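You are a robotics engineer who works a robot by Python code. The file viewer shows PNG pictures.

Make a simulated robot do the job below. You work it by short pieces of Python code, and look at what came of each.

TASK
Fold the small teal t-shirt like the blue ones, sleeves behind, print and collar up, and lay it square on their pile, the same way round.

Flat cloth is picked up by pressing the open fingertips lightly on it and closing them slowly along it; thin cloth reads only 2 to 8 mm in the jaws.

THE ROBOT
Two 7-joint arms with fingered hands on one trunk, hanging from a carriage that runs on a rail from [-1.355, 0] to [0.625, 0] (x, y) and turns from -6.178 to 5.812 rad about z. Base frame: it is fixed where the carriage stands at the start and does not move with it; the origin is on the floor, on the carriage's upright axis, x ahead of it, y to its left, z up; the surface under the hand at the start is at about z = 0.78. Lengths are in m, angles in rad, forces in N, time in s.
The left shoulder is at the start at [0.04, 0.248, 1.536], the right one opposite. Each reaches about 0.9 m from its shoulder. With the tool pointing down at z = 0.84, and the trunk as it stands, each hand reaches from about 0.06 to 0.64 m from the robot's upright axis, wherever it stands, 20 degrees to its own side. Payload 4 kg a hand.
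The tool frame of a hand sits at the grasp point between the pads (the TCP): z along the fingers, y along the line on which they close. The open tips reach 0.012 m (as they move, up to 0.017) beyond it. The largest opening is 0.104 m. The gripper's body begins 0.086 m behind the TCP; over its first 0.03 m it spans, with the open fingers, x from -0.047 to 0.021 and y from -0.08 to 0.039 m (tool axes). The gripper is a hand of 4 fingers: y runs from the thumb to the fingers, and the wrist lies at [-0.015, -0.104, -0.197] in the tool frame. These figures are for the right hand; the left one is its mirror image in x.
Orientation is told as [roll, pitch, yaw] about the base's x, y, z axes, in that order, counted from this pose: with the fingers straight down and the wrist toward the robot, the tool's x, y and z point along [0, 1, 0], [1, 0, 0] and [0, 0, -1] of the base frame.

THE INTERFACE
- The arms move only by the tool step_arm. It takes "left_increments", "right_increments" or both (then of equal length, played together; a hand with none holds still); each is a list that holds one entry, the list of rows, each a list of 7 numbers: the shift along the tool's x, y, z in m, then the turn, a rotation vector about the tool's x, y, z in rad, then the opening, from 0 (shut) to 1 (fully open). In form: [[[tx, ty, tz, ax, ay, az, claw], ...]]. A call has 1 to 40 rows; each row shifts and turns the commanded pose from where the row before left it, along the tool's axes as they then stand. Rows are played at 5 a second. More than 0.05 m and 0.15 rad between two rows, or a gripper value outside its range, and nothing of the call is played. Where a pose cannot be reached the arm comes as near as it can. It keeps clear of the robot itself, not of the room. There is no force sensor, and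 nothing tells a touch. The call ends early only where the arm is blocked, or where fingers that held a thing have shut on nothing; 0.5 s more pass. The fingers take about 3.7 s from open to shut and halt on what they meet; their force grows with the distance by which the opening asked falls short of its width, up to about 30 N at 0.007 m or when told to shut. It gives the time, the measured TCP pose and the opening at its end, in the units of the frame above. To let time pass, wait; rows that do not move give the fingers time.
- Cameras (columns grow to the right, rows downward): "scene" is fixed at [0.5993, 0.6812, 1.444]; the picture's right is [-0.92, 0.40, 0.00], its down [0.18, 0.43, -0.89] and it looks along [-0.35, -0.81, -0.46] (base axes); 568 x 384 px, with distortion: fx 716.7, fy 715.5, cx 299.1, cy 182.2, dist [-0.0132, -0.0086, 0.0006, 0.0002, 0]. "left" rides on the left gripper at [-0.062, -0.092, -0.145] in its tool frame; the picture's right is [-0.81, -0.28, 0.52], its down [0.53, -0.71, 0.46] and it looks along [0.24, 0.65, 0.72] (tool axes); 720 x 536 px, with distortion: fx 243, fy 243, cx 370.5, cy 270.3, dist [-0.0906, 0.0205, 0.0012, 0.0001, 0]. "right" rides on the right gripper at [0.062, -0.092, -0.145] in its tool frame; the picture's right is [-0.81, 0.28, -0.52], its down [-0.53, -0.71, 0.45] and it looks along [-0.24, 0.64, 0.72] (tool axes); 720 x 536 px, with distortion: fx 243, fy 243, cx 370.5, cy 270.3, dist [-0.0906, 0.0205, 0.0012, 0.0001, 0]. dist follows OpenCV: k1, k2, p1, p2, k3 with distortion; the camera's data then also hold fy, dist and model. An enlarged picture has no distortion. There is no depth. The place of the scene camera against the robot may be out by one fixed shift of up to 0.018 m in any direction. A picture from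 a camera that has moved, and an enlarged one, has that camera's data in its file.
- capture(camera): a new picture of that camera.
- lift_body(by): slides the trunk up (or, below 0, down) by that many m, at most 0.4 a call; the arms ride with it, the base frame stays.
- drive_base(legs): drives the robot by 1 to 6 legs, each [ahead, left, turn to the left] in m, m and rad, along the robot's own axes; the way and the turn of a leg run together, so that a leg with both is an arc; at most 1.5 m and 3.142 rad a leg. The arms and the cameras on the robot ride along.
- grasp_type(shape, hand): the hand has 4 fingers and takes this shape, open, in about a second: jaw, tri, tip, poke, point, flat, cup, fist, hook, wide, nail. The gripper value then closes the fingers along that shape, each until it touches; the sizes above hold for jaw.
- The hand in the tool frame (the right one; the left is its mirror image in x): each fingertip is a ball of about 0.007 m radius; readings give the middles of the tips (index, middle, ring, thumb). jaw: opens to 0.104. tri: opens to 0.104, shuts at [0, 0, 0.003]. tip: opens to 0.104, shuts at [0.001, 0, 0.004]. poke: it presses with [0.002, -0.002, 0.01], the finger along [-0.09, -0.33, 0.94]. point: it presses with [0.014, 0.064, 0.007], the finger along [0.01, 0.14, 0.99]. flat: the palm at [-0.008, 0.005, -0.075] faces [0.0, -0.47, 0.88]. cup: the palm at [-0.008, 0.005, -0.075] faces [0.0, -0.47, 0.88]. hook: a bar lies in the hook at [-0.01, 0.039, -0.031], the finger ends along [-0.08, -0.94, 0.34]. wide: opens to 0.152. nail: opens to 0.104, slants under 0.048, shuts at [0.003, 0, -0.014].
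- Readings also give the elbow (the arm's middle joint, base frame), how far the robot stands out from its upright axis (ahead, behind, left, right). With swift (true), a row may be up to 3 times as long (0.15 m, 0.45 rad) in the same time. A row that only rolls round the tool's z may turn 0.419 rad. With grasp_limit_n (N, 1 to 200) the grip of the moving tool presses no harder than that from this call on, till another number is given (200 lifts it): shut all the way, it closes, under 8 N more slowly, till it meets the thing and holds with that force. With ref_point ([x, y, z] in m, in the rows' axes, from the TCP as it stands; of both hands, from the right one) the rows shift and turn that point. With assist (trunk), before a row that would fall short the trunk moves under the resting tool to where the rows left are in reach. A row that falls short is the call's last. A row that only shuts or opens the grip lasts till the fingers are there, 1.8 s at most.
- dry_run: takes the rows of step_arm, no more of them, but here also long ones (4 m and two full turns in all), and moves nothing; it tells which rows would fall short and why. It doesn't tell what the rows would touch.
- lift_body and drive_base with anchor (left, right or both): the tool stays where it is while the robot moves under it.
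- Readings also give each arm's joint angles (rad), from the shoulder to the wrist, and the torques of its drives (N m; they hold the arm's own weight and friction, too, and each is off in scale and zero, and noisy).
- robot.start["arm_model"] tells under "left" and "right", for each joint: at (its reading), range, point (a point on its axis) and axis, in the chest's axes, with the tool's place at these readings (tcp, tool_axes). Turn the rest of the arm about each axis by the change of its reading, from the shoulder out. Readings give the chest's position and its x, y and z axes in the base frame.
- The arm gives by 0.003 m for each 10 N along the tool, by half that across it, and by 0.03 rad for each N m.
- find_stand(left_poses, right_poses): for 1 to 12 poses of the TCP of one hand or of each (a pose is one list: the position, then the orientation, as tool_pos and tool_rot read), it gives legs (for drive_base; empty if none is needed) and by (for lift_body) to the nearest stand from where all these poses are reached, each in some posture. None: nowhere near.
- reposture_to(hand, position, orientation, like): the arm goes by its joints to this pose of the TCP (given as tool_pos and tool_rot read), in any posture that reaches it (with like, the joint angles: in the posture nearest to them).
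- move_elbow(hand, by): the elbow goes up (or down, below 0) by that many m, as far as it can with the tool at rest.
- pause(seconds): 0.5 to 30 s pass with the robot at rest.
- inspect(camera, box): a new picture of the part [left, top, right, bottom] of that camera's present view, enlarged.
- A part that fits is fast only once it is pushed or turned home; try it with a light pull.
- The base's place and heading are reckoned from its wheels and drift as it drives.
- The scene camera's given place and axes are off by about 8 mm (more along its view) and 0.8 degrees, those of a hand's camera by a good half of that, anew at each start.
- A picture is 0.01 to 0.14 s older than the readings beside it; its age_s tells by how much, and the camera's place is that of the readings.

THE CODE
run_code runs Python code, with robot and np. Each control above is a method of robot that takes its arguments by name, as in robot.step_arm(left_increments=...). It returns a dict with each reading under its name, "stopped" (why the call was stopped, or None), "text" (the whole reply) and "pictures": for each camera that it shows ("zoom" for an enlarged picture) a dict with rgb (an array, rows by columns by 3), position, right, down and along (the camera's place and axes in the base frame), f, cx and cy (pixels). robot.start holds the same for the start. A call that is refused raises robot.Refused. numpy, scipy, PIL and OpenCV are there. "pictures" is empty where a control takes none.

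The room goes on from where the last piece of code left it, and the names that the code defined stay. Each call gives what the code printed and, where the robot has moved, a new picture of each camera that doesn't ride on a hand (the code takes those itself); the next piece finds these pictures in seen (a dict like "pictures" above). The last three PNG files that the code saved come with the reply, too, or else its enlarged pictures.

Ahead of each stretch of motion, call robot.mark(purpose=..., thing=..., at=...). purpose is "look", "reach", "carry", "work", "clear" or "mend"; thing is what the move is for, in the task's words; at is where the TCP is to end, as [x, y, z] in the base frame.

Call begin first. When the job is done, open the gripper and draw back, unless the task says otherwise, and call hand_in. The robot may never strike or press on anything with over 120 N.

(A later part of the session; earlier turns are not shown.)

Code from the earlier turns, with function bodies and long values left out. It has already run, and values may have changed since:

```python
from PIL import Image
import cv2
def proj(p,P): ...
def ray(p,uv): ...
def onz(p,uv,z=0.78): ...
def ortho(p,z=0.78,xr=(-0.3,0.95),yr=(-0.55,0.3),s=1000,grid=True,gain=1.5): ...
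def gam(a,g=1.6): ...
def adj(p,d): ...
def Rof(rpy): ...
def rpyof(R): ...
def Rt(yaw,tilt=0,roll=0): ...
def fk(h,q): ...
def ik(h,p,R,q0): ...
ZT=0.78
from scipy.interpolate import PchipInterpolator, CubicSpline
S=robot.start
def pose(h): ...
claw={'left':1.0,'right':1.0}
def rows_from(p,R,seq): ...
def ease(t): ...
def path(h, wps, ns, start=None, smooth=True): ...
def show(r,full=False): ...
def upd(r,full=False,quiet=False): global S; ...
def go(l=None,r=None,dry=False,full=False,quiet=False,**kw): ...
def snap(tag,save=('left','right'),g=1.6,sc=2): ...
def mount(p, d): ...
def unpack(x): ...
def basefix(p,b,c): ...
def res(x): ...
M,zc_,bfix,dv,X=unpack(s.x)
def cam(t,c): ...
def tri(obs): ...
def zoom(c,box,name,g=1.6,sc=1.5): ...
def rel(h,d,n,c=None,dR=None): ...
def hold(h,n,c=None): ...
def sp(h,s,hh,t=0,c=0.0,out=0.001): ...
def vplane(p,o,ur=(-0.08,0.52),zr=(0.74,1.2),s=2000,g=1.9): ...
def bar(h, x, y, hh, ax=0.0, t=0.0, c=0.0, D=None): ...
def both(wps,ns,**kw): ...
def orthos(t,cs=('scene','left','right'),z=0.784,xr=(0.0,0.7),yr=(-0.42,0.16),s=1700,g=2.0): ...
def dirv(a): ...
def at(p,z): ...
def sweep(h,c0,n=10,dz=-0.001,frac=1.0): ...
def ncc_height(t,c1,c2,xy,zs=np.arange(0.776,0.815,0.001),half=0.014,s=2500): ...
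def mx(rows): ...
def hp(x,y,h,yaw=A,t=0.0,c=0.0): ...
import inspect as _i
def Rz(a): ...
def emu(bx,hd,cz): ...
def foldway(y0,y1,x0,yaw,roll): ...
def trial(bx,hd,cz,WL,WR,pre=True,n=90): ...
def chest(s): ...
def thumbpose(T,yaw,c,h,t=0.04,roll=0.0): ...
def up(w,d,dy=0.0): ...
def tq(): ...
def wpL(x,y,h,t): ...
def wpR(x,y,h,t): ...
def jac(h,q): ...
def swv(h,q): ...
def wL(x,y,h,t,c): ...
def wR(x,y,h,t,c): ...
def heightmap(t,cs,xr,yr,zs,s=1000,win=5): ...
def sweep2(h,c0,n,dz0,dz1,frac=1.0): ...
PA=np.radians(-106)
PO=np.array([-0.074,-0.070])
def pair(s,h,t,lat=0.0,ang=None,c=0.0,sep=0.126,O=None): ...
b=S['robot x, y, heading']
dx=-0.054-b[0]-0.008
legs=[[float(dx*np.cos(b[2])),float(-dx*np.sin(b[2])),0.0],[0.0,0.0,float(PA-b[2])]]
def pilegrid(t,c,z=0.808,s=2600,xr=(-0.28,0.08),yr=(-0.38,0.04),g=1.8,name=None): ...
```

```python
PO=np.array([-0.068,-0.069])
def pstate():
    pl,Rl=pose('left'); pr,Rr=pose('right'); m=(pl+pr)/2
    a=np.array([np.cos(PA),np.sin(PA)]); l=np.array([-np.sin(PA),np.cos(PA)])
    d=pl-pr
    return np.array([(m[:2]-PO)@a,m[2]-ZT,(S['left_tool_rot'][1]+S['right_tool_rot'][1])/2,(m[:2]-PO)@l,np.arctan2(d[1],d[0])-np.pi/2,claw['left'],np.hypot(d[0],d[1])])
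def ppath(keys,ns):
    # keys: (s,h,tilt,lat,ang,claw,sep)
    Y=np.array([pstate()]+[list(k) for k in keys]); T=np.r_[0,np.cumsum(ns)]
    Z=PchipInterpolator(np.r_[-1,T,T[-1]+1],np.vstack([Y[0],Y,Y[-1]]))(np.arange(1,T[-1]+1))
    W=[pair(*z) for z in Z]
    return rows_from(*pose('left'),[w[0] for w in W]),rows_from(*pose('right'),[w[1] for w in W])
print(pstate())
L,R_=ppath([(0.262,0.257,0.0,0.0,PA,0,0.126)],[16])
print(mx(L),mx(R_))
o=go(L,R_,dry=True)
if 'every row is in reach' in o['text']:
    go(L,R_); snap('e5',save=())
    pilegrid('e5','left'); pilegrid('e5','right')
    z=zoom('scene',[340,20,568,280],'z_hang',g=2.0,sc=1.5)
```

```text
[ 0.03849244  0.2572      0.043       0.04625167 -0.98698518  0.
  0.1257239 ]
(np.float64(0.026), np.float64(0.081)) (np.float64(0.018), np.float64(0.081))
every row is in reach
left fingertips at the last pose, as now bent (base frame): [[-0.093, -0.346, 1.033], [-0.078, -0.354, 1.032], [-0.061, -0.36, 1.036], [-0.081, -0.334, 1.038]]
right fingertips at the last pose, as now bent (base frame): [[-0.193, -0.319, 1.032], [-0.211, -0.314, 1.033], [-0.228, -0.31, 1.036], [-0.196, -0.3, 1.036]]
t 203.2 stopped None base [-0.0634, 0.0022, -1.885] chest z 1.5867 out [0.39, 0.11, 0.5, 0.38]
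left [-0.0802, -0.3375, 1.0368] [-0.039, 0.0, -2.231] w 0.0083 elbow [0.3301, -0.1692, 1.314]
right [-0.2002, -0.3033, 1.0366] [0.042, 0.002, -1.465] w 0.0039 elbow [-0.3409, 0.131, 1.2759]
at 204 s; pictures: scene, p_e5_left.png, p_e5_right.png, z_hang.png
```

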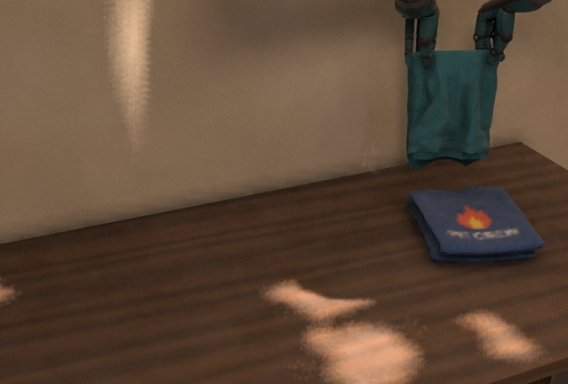

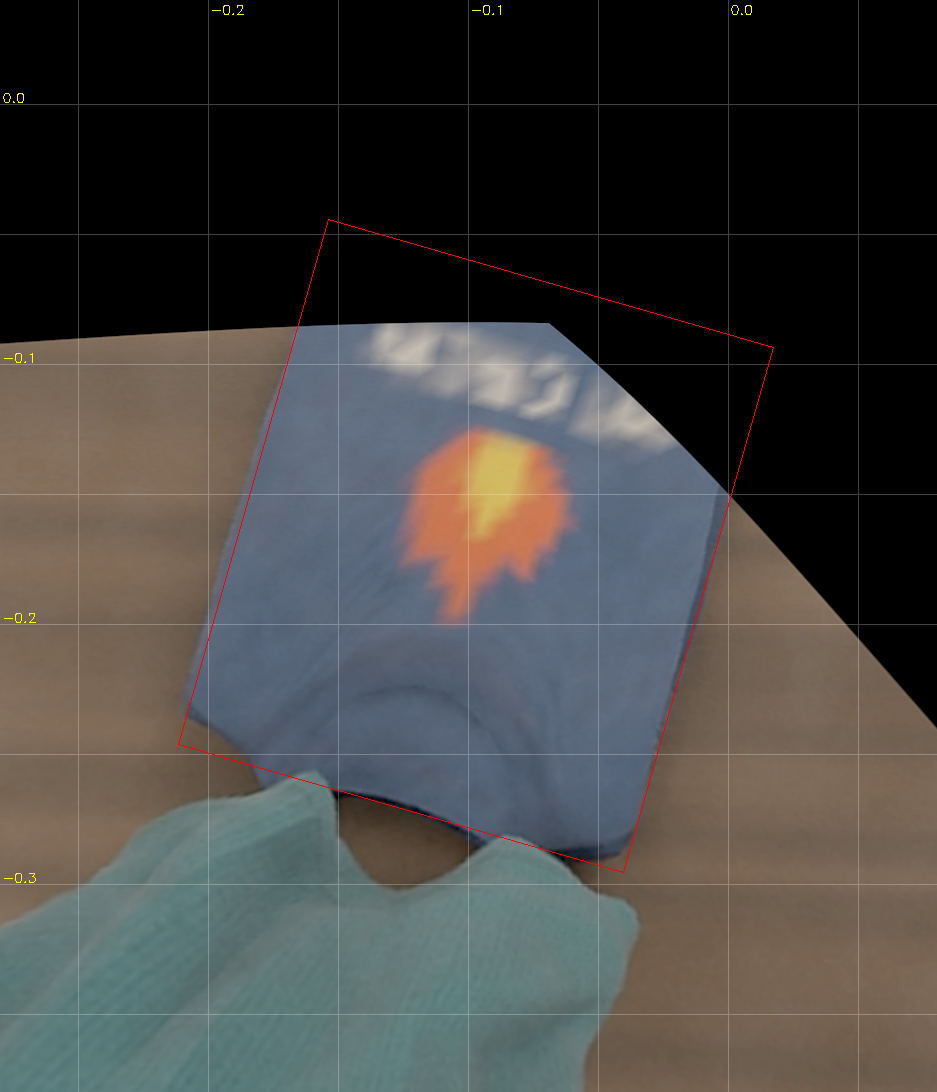

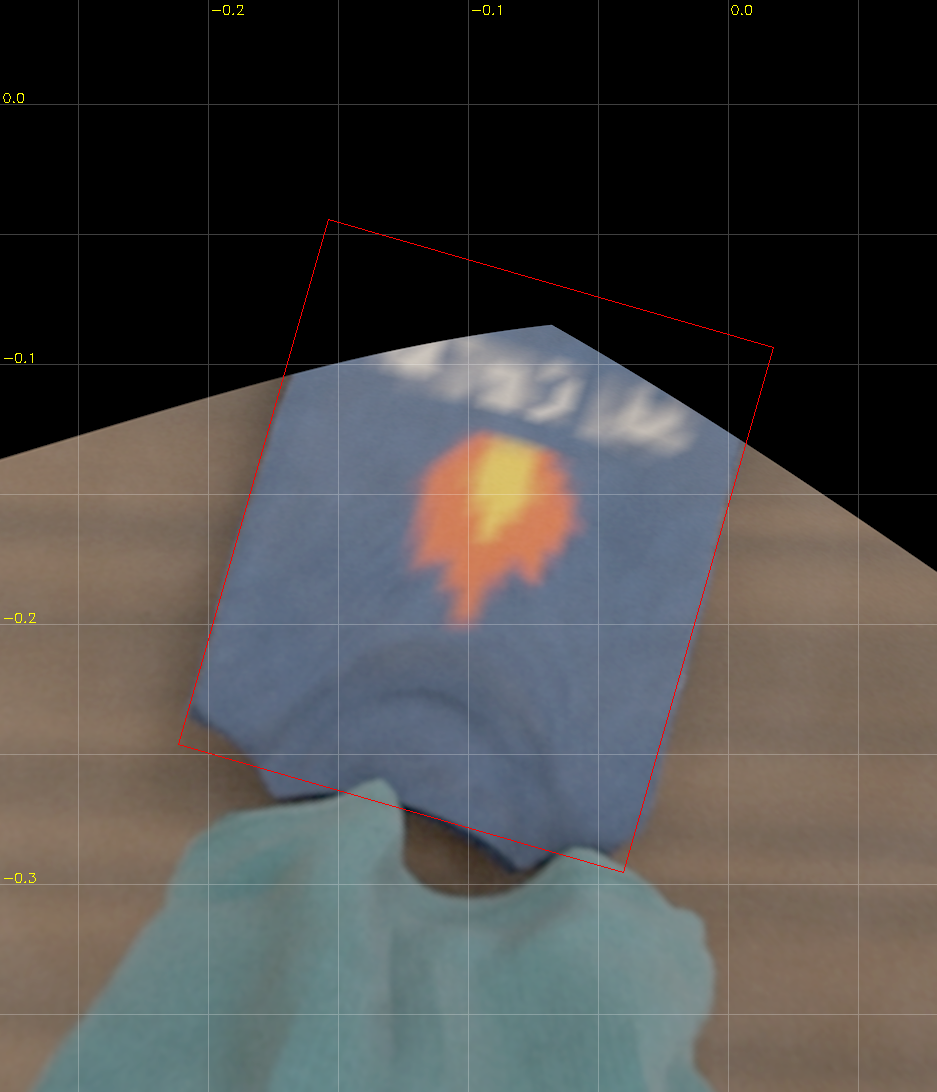

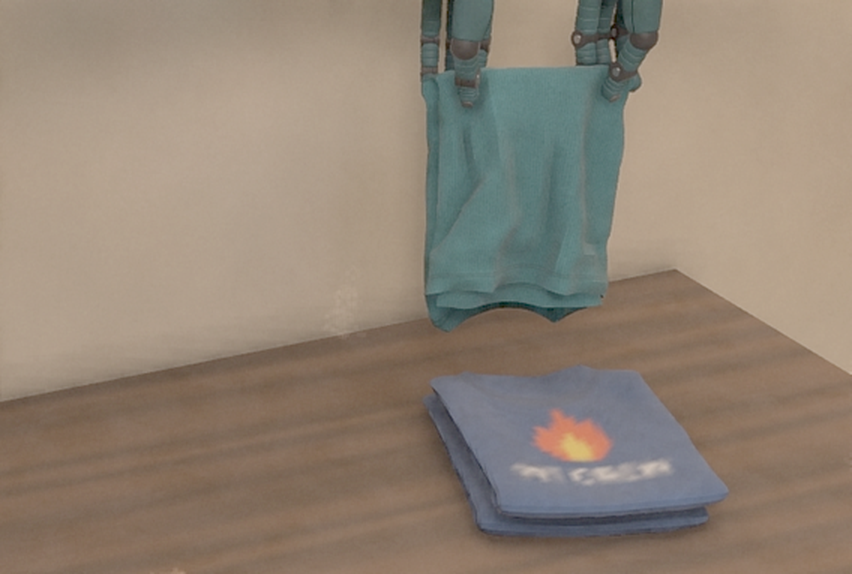

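```python
cl,cr,cs=cam('e5','left'),cam('e5','right'),cam('e5','scene')
a_=np.array([np.cos(PA),np.sin(PA)]); l_=np.array([-np.sin(PA),np.cos(PA)])
def pc(P): return np.round([(P[:2]-PO)@a_,(P[:2]-PO)@l_,P[2]-ZT],3)
for pl,pr in [((-0.160,-0.257),(-0.135,-0.260)),((-0.084,-0.282),(-0.057,-0.286)),((-0.125,-0.302),(-0.099,-0.305))]:
    r=tri([(cl,proj(cl,np.array([*pl,0.808]))),(cr,proj(cr,np.array([*pr,0.808])))])
    P=r[0] if isinstance(r,tuple) else r
    print(pc(np.array(P)), proj(cs,np.array(P)))
# collar tips from the scene picture, on the planes lat=+-0.054
def ray(p,uv):
    a=onz(p,uv,0.8); o=np.array(p['position']); return o,(np.array(a)-o)
for uvz,lat in [((447,332),0.054),((556,322),-0.054)]:
    uv=np.array([340+uvz[0]*228/852,20+uvz[1]*228/852])
    o,d=ray(cs,uv); t=(lat-(o[:2]-PO)@l_)/(d[:2]@l_); print(uv,pc(o+t*d))
for s_ in [0.26,0.28,0.30]:
    for uvz in [(447,332),(556,322),(462,307),(600,306)]:
        uv=np.array([340+uvz[0]*228/852,20+uvz[1]*228/852])
        o,d=ray(cs,uv); t=(s_-(o[:2]-PO)@a_)/(d[:2]@a_); print(s_,uvz,pc(o+t*d))
print(z['rgb'].shape)
```

```text
[ 0.193 -0.019  0.112] [468.73960992 151.06572848]
[0.195 0.043 0.118] [435.17966531 149.23412157]
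[0.218 0.017 0.115] [445.10232046 144.59457258]
Traceback (most recent call last):
  File "code2", line 20, in onz
    d=ray(p,uv); t=(z-p['position'][2])/d[:,2]
  File "code97", line 10, in ray
    a=onz(p,uv,0.8); o=np.array(p['position']); return o,(np.array(a)-o)
  File "code2", line 20, in onz
    d=ray(p,uv); t=(z-p['position'][2])/d[:,2]
  File "code97", line 10, in ray
    a=onz(p,uv,0.8); o=np.array(p['position']); return o,(np.array(a)-o)
RecursionError: maximum recursion depth exceeded
at 204 s; pictures: none, as the robot has not moved
```

```python
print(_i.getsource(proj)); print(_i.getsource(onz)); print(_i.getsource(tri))
import linecache
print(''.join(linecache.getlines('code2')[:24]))
```

```text
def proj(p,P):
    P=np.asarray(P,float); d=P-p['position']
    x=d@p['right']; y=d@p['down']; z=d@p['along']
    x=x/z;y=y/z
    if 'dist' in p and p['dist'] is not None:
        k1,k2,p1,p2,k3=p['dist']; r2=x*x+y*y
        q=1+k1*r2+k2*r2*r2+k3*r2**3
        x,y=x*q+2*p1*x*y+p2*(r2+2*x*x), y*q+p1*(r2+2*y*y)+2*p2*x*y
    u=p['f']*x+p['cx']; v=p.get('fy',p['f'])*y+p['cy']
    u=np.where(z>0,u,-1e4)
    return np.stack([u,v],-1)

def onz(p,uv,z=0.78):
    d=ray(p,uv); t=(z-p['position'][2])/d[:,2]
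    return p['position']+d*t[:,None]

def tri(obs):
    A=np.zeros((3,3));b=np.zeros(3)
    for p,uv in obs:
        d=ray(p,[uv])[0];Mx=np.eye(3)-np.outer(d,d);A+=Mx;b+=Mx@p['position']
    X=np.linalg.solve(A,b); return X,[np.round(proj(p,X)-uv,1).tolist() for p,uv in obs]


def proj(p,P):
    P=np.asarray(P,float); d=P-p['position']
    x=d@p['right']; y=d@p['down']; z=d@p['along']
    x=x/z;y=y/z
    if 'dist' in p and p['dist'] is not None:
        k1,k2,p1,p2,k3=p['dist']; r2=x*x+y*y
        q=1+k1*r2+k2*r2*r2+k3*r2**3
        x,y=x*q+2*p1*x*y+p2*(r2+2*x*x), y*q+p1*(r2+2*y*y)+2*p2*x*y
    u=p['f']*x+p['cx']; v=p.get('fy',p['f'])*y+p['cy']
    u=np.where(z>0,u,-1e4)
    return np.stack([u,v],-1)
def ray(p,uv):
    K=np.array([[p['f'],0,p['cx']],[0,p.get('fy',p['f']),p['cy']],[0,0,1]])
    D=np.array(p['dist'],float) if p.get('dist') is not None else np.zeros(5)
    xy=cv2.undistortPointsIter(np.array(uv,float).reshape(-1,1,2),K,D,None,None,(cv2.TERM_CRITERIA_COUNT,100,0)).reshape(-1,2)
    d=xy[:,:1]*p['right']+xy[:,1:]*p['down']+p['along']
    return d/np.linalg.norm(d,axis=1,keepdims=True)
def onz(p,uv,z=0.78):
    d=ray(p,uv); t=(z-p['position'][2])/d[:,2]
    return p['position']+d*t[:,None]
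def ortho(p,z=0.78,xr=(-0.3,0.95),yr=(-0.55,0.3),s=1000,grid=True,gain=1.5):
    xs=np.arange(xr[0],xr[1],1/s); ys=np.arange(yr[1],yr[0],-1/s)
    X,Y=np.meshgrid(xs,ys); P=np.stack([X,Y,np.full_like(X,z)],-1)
at 204 s; pictures: none, as the robot has not moved
```

```python
exec(''.join(linecache.getlines('code2')[13:18]))
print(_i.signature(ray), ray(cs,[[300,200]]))
for uvz,lat in [((447,332),0.054),((556,322),-0.054)]:
    uv=np.array([340+uvz[0]*228/852,20+uvz[1]*228/852])
    o=cs['position']; d=ray(cs,[uv])[0]; t=(lat-(o[:2]-PO)@l_)/(d[:2]@l_); print(uv,pc(o+t*d))
```

```text
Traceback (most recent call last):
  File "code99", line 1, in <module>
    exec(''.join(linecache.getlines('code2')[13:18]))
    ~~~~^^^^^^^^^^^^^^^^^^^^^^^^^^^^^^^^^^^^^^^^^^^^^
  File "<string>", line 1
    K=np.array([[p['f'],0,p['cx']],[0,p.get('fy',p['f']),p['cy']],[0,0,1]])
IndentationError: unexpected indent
at 204 s; pictures: none, as the robot has not moved
```

```python
def ray(p,uv):
    K=np.array([[p['f'],0,p['cx']],[0,p.get('fy',p['f']),p['cy']],[0,0,1]])
    D=np.array(p['dist'],float) if p.get('dist') is not None else np.zeros(5)
    xy=cv2.undistortPointsIter(np.array(uv,float).reshape(-1,1,2),K,D,None,None,(cv2.TERM_CRITERIA_COUNT,100,0)).reshape(-1,2)
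    d=xy[:,:1]*p['right']+xy[:,1:]*p['down']+p['along']
    return d/np.linalg.norm(d,axis=1,keepdims=True)
for uvz,lat in [((447,332),0.054),((556,322),-0.054)]:
    uv=np.array([340+uvz[0]*228/852,20+uvz[1]*228/852])
    o=cs['position']; d=ray(cs,[uv])[0]; t=(lat-(o[:2]-PO)@l_)/(d[:2]@l_); print(uv,pc(o+t*d))
print(z['rgb'].shape)
zz=zoom('scene',[390,110,510,200],'z_hang',g=2.2,sc=1.6)
print(zz['rgb'].shape)
zp=mount(zz,M['scene'])
```

```text
[459.61971831 108.84507042] [0.072 0.054 0.245]
[488.78873239 106.16901408] [ 0.214 -0.054  0.188]
(383, 568, 3)
(383, 568, 3)
at 204 s; pictures: z_hang.png
```

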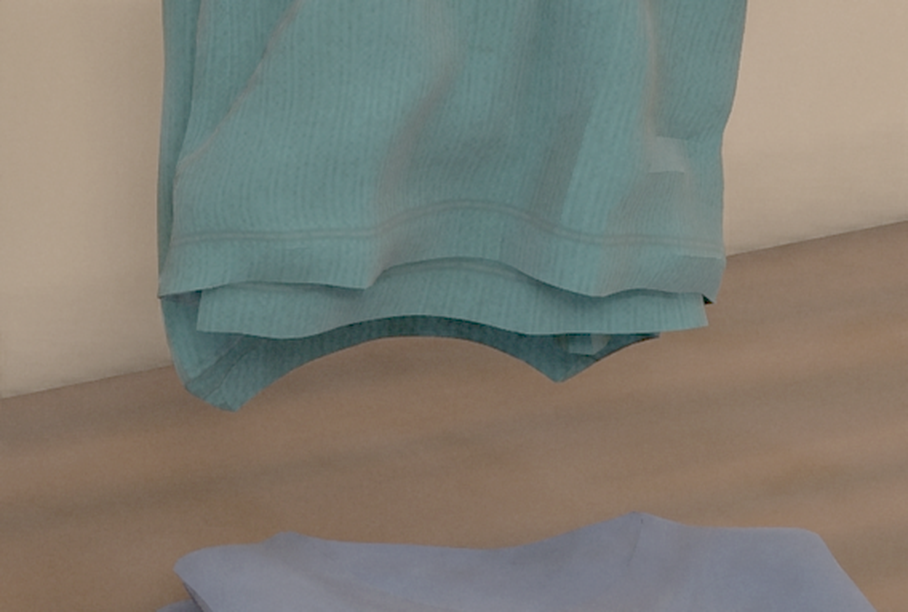

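```python
for uvz,lat in [((232,410),0.054),((558,381),-0.054)]:
    o=zp['position']; d=ray(zp,[np.array(uvz)/1.6])[0]; t=(lat-(o[:2]-PO)@l_)/(d[:2]@l_); print(pc(o+t*d))
for s_ in [0.2,0.22,0.24,0.27,0.29]:
    print(s_,[pc(zp['position']+ray(zp,[np.array(u)/1.6])[0]*((s_-(zp['position'][:2]-PO)@a_)/(ray(zp,[np.array(u)/1.6])[0][:2]@a_))).tolist()[1:] for u in [(232,410),(558,381),(365,290),(600,297),(300,336),(530,335),(160,296),(725,270)]])
```

```text
[0.25  0.054 0.049]
[ 0.286 -0.054  0.034]
0.2 [[0.07, 0.075], [-0.019, 0.079], [0.037, 0.109], [-0.028, 0.103], [0.054, 0.096], [-0.01, 0.093], [0.093, 0.11], [-0.061, 0.109]]
0.22 [[0.064, 0.065], [-0.027, 0.068], [0.03, 0.099], [-0.036, 0.093], [0.047, 0.086], [-0.018, 0.083], [0.087, 0.1], [-0.07, 0.1]]
0.24 [[0.057, 0.054], [-0.035, 0.058], [0.023, 0.089], [-0.044, 0.083], [0.04, 0.076], [-0.026, 0.073], [0.08, 0.09], [-0.079, 0.09]]
0.27 [[0.047, 0.039], [-0.048, 0.042], [0.012, 0.074], [-0.057, 0.068], [0.03, 0.061], [-0.038, 0.057], [0.071, 0.076], [-0.093, 0.075]]
0.29 [[0.041, 0.028], [-0.056, 0.032], [0.005, 0.064], [-0.065, 0.058], [0.023, 0.051], [-0.045, 0.047], [0.065, 0.066], [-0.101, 0.065]]
at 204 s; pictures: none, as the robot has not moved
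```

```python
L,R_=ppath([(0.264,0.222,-0.10,0,PA,0,0.126),(0.243,0.194,-0.2,0,PA,0,0.126),(0.20,0.178,-0.25,0,PA,0,0.126),(0.155,0.162,-0.28,0,PA,0,0.126)],[4,3,4,5])
print(mx(L),mx(R_))
o=go(L,R_,dry=True)
if 'every row is in reach' in o['text']:
    go(L,R_); snap('e6',save=('left','right'))
    z=zoom('scene',[380,80,568,280],'z_hang',g=2.1,sc=1.8)
```

```text
(np.float64(0.013), np.float64(0.038)) (np.float64(0.013), np.float64(0.038))
every row is in reach
left fingertips at the last pose, as now bent (base frame): [[-0.063, -0.244, 0.942], [-0.049, -0.253, 0.941], [-0.031, -0.258, 0.942], [-0.051, -0.231, 0.942]]
right fingertips at the last pose, as now bent (base frame): [[-0.164, -0.217, 0.942], [-0.182, -0.214, 0.941], [-0.199, -0.208, 0.942], [-0.168, -0.198, 0.941]]
t 207.9 stopped None base [-0.0634, 0.0022, -1.885] chest z 1.5864 out [0.27, 0.23, 0.43, 0.32]
left [-0.0495, -0.2356, 0.9414] [-0.042, -0.278, -2.238] w 0.0083 elbow [0.307, 0.0039, 1.32]
right [-0.1711, -0.2008, 0.9422] [0.035, -0.277, -1.462] w 0.0037 elbow [-0.2619, 0.2221, 1.322]
at 208 s; pictures: scene, e6_left.png, e6_right.png, z_hang.png
```

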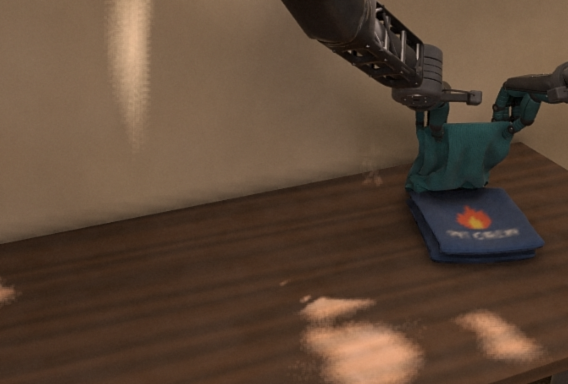

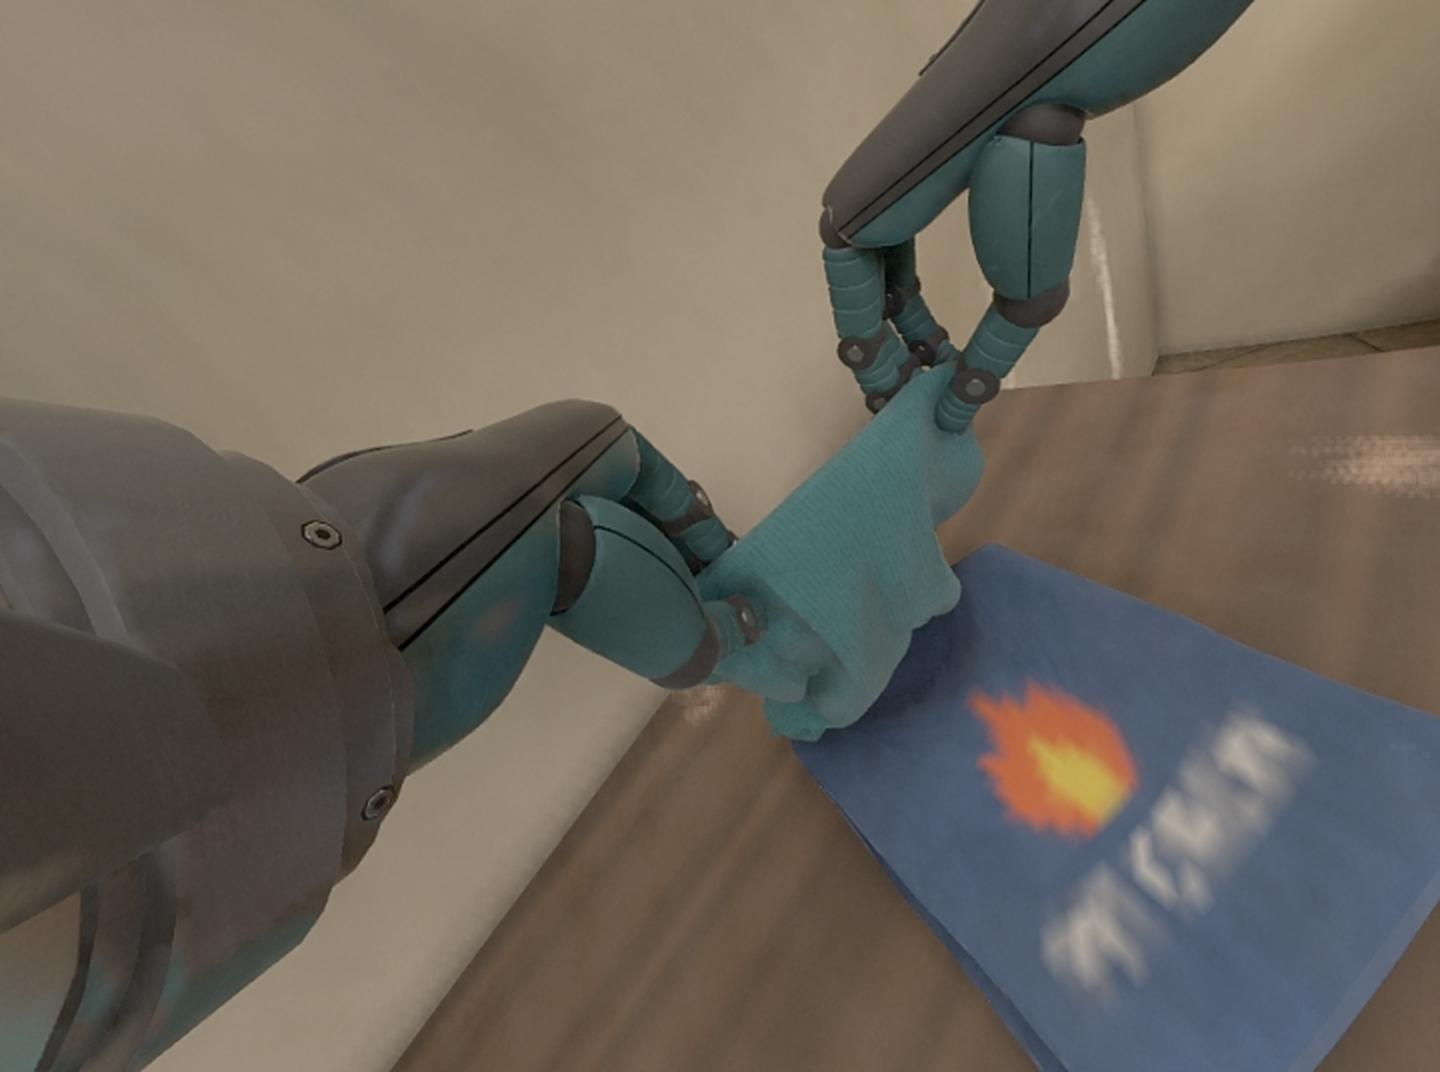

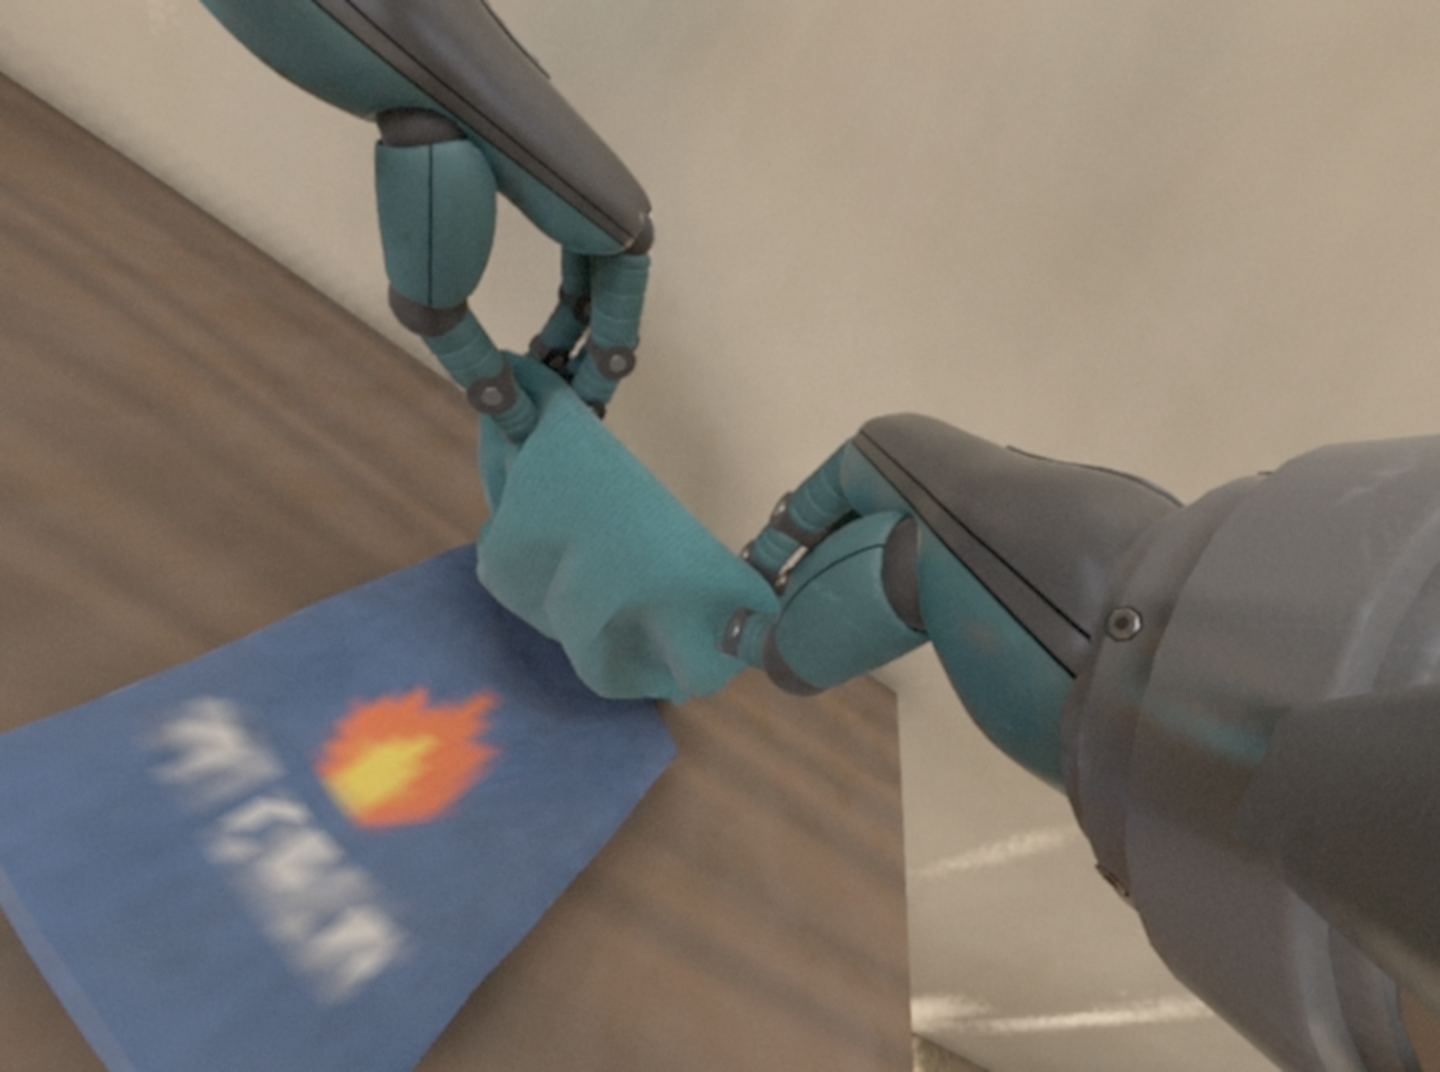

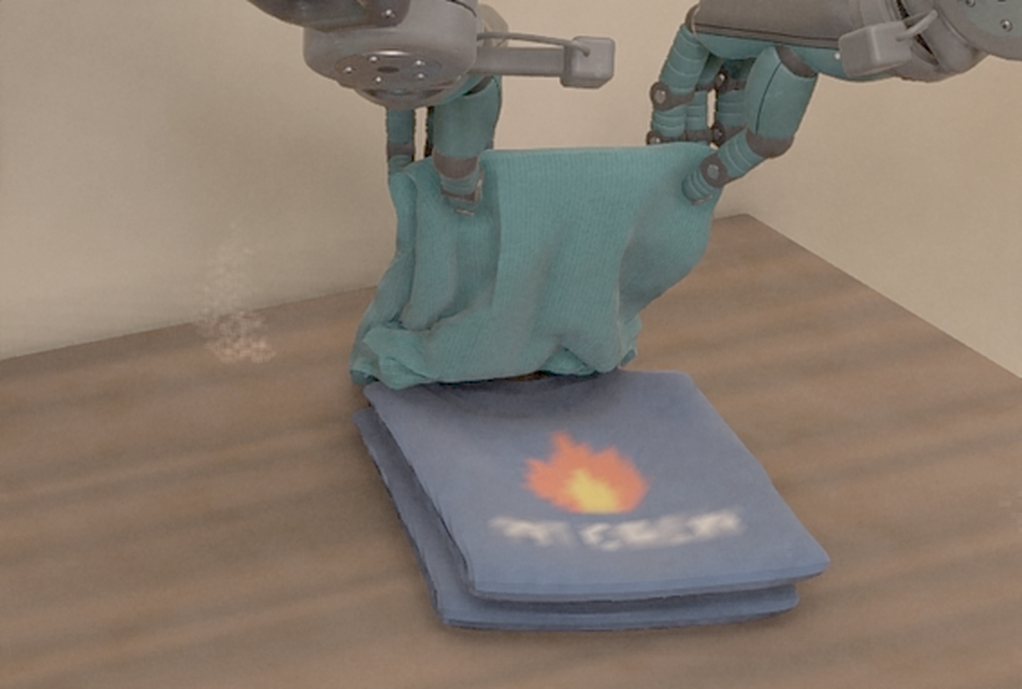

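```python
L,R_=ppath([(0.110,0.138,-0.28,0,PA,0,0.126),(0.070,0.108,-0.28,0,PA,0,0.126),(0.037,0.074,-0.28,0,PA,0,0.126)],[5,4,5])
print(mx(L),mx(R_))
o=go(L,R_,dry=True)
if 'every row is in reach' in o['text']:
    go(L,R_); tq(); snap('e7',save=('left','right'))
    z=zoom('scene',[380,130,568,280],'z_hang',g=2.1,sc=1.8)
```

```text
(np.float64(0.014), np.float64(0.005)) (np.float64(0.014), np.float64(0.005))
every row is in reach
left fingertips at the last pose, as now bent (base frame): [[-0.032, -0.131, 0.854], [-0.017, -0.139, 0.853], [0.001, -0.145, 0.855], [-0.02, -0.118, 0.855]]
right fingertips at the last pose, as now bent (base frame): [[-0.131, -0.104, 0.854], [-0.149, -0.101, 0.853], [-0.166, -0.095, 0.854], [-0.135, -0.085, 0.852]]
t 211.2 stopped None base [-0.0634, 0.0022, -1.885] chest z 1.587 out [0.25, 0.23, 0.43, 0.31]
left [-0.018, -0.124, 0.8542] [-0.039, -0.285, -2.232] w 0.0083 elbow [0.293, -0.0171, 1.3059]
right [-0.1379, -0.088, 0.8538] [0.042, -0.283, -1.473] w 0.0037 elbow [-0.2357, 0.217, 1.326]
left [-4.96, 1.86, -0.78, 3.09, -0.27, -0.73, 0.01] [[-0.0063, 0.0137, 0.0053], [0.0108, 0.0121, 0.004], [0.0287, 0.0062, -0.0009], [-0.0053, -0.0019, 0.0]]
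right [-7.84, -1.44, -2.01, 4.83, 0.05, 0.79, 0.1] [[0.0055, 0.016, 0.0044], [-0.0113, 0.0109, 0.0038], [-0.0279, 0.004, 0.0001], [0.0038, -0.0025, 0.0009]]
at 211 s; pictures: scene, e7_left.png, e7_right.png, z_hang.png
```

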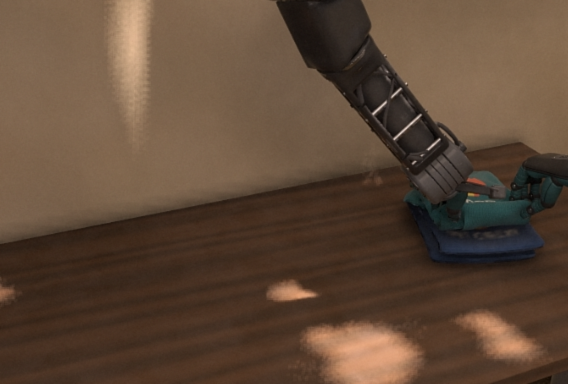

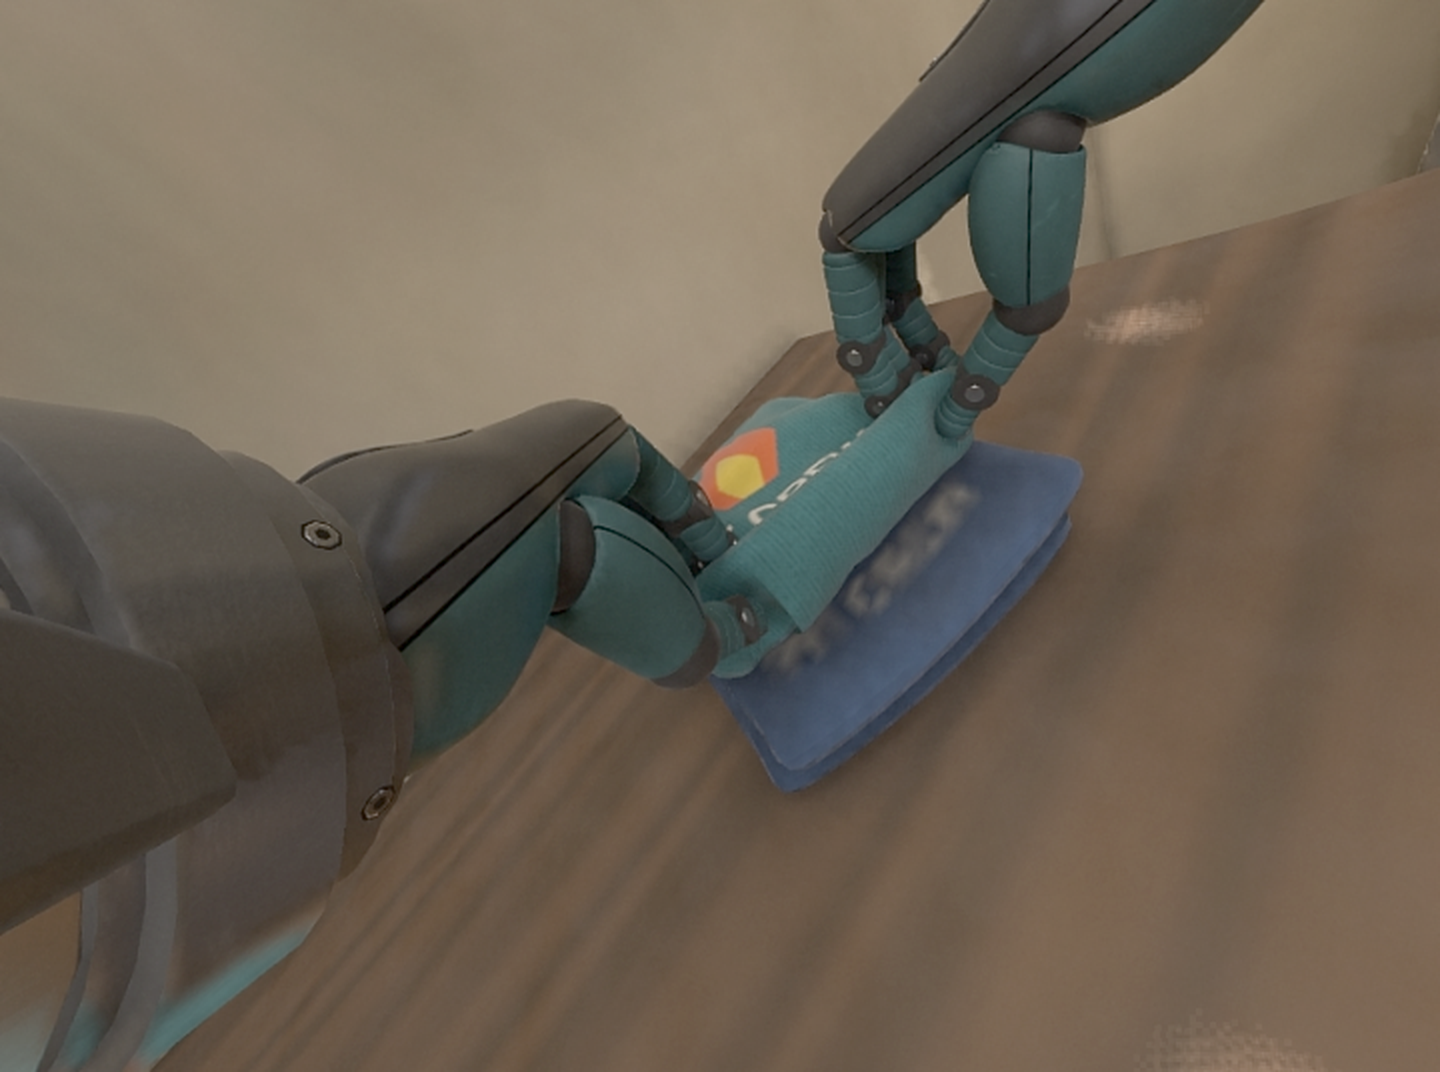

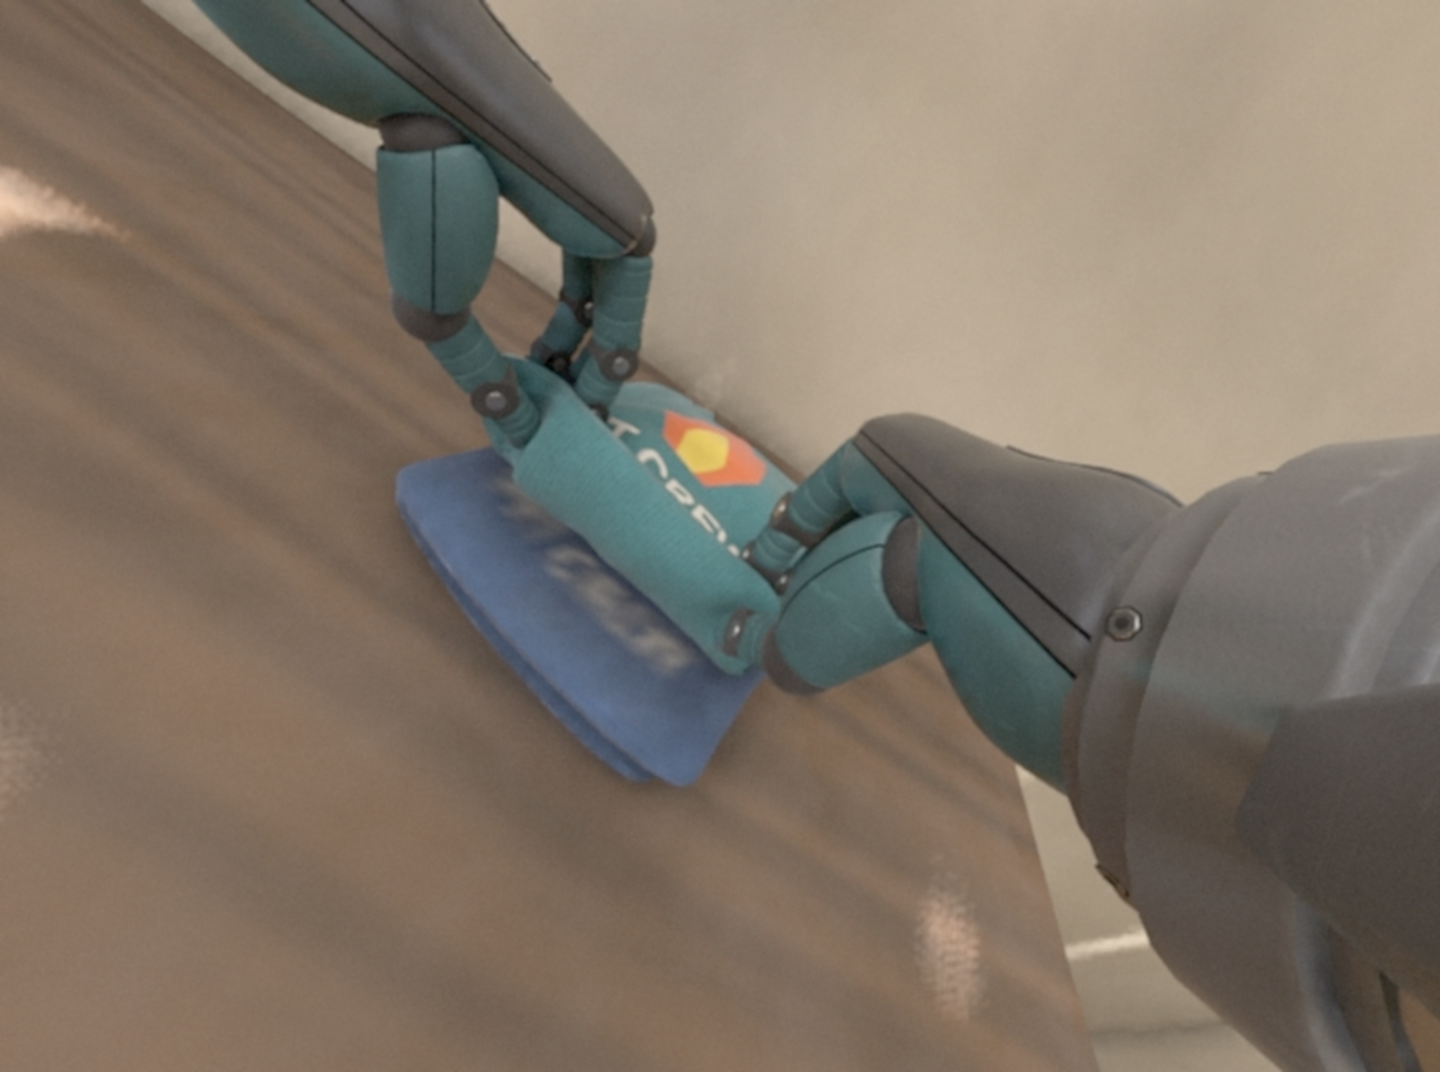

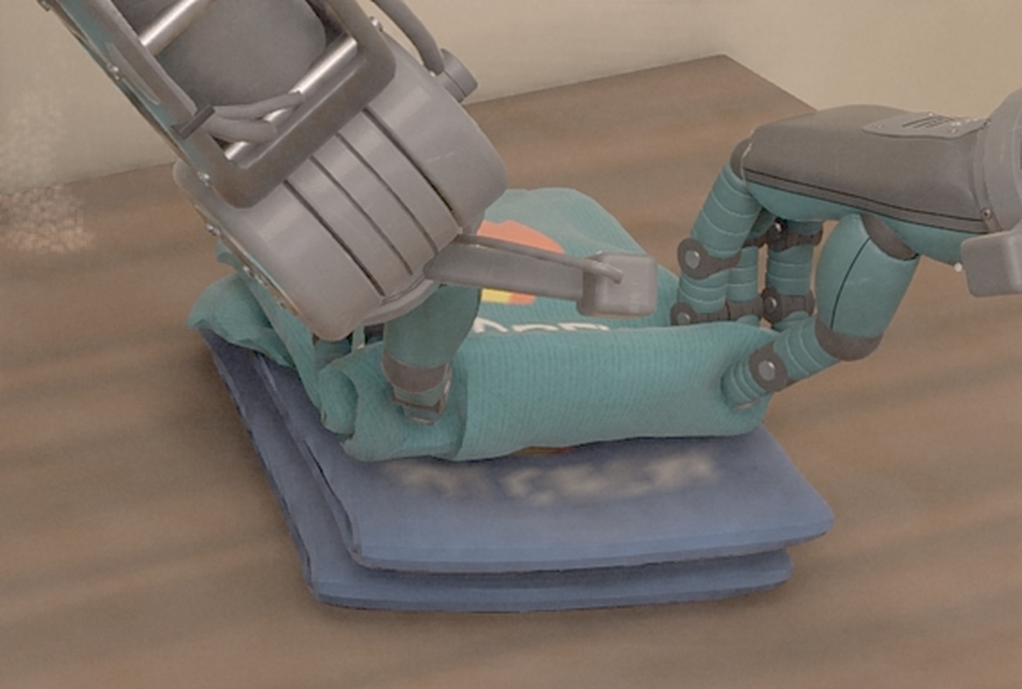

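```python
def pview(p,z,sr=(-0.05,0.28),lr=(-0.14,0.14),s=3000,g=1.8,box=True):
    # top view in the pile's axes: collar up, robot's left on the left
    ss=np.arange(sr[1],sr[0],-1/s); ls=np.arange(lr[1],lr[0],-1/s)
    Lm,Sm=np.meshgrid(ls,ss); XY=PO+Sm[...,None]*a_+Lm[...,None]*l_
    P=np.concatenate([XY,np.full(XY.shape[:2]+(1,),z)],-1)
    uv=proj(p,P).astype(np.float32); im=gam(cv2.remap(p['rgb'],uv[...,0],uv[...,1],cv2.INTER_CUBIC),g).copy()
    ov=im.copy()
    for v in np.arange(-0.05,0.28,0.05):
        r=int((sr[1]-v)*s); cv2.line(ov,(0,r),(im.shape[1],r),(255,255,255),1); cv2.putText(im,f'{v:.2f}',(2,r-2),0,0.45,(255,255,0),1)
    for v in np.arange(-0.1,0.11,0.05):
        c=int((lr[1]-v)*s); cv2.line(ov,(c,0),(c,im.shape[0]),(255,255,255),1); cv2.putText(im,f'{v:.2f}',(c+2,14),0,0.45,(255,255,0),1)
    im=cv2.addWeighted(ov,0.2,im,0.8,0)
    if box: cv2.rectangle(im,(int((lr[1]-0.089)*s),int((sr[1]-0.21)*s)),(int((lr[1]+0.089)*s),int(sr[1]*s)),(255,0,0),1)
    return im
Image.fromarray(np.hstack([pview(cam('e7',c),0.85,s=2600) for c in ['left','right']])).save('pv1.png')
Image.fromarray(np.hstack([pview(cam('e7',c),0.808,s=2600) for c in ['left','right']])).save('pv2.png')
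Image.fromarray(np.hstack([pview(cam('e6',c),0.808,s=2600) for c in ['left','right']])).save('pv3.png')
```

```text
at 211 s; pictures: pv1.png, pv2.png, pv3.png
```

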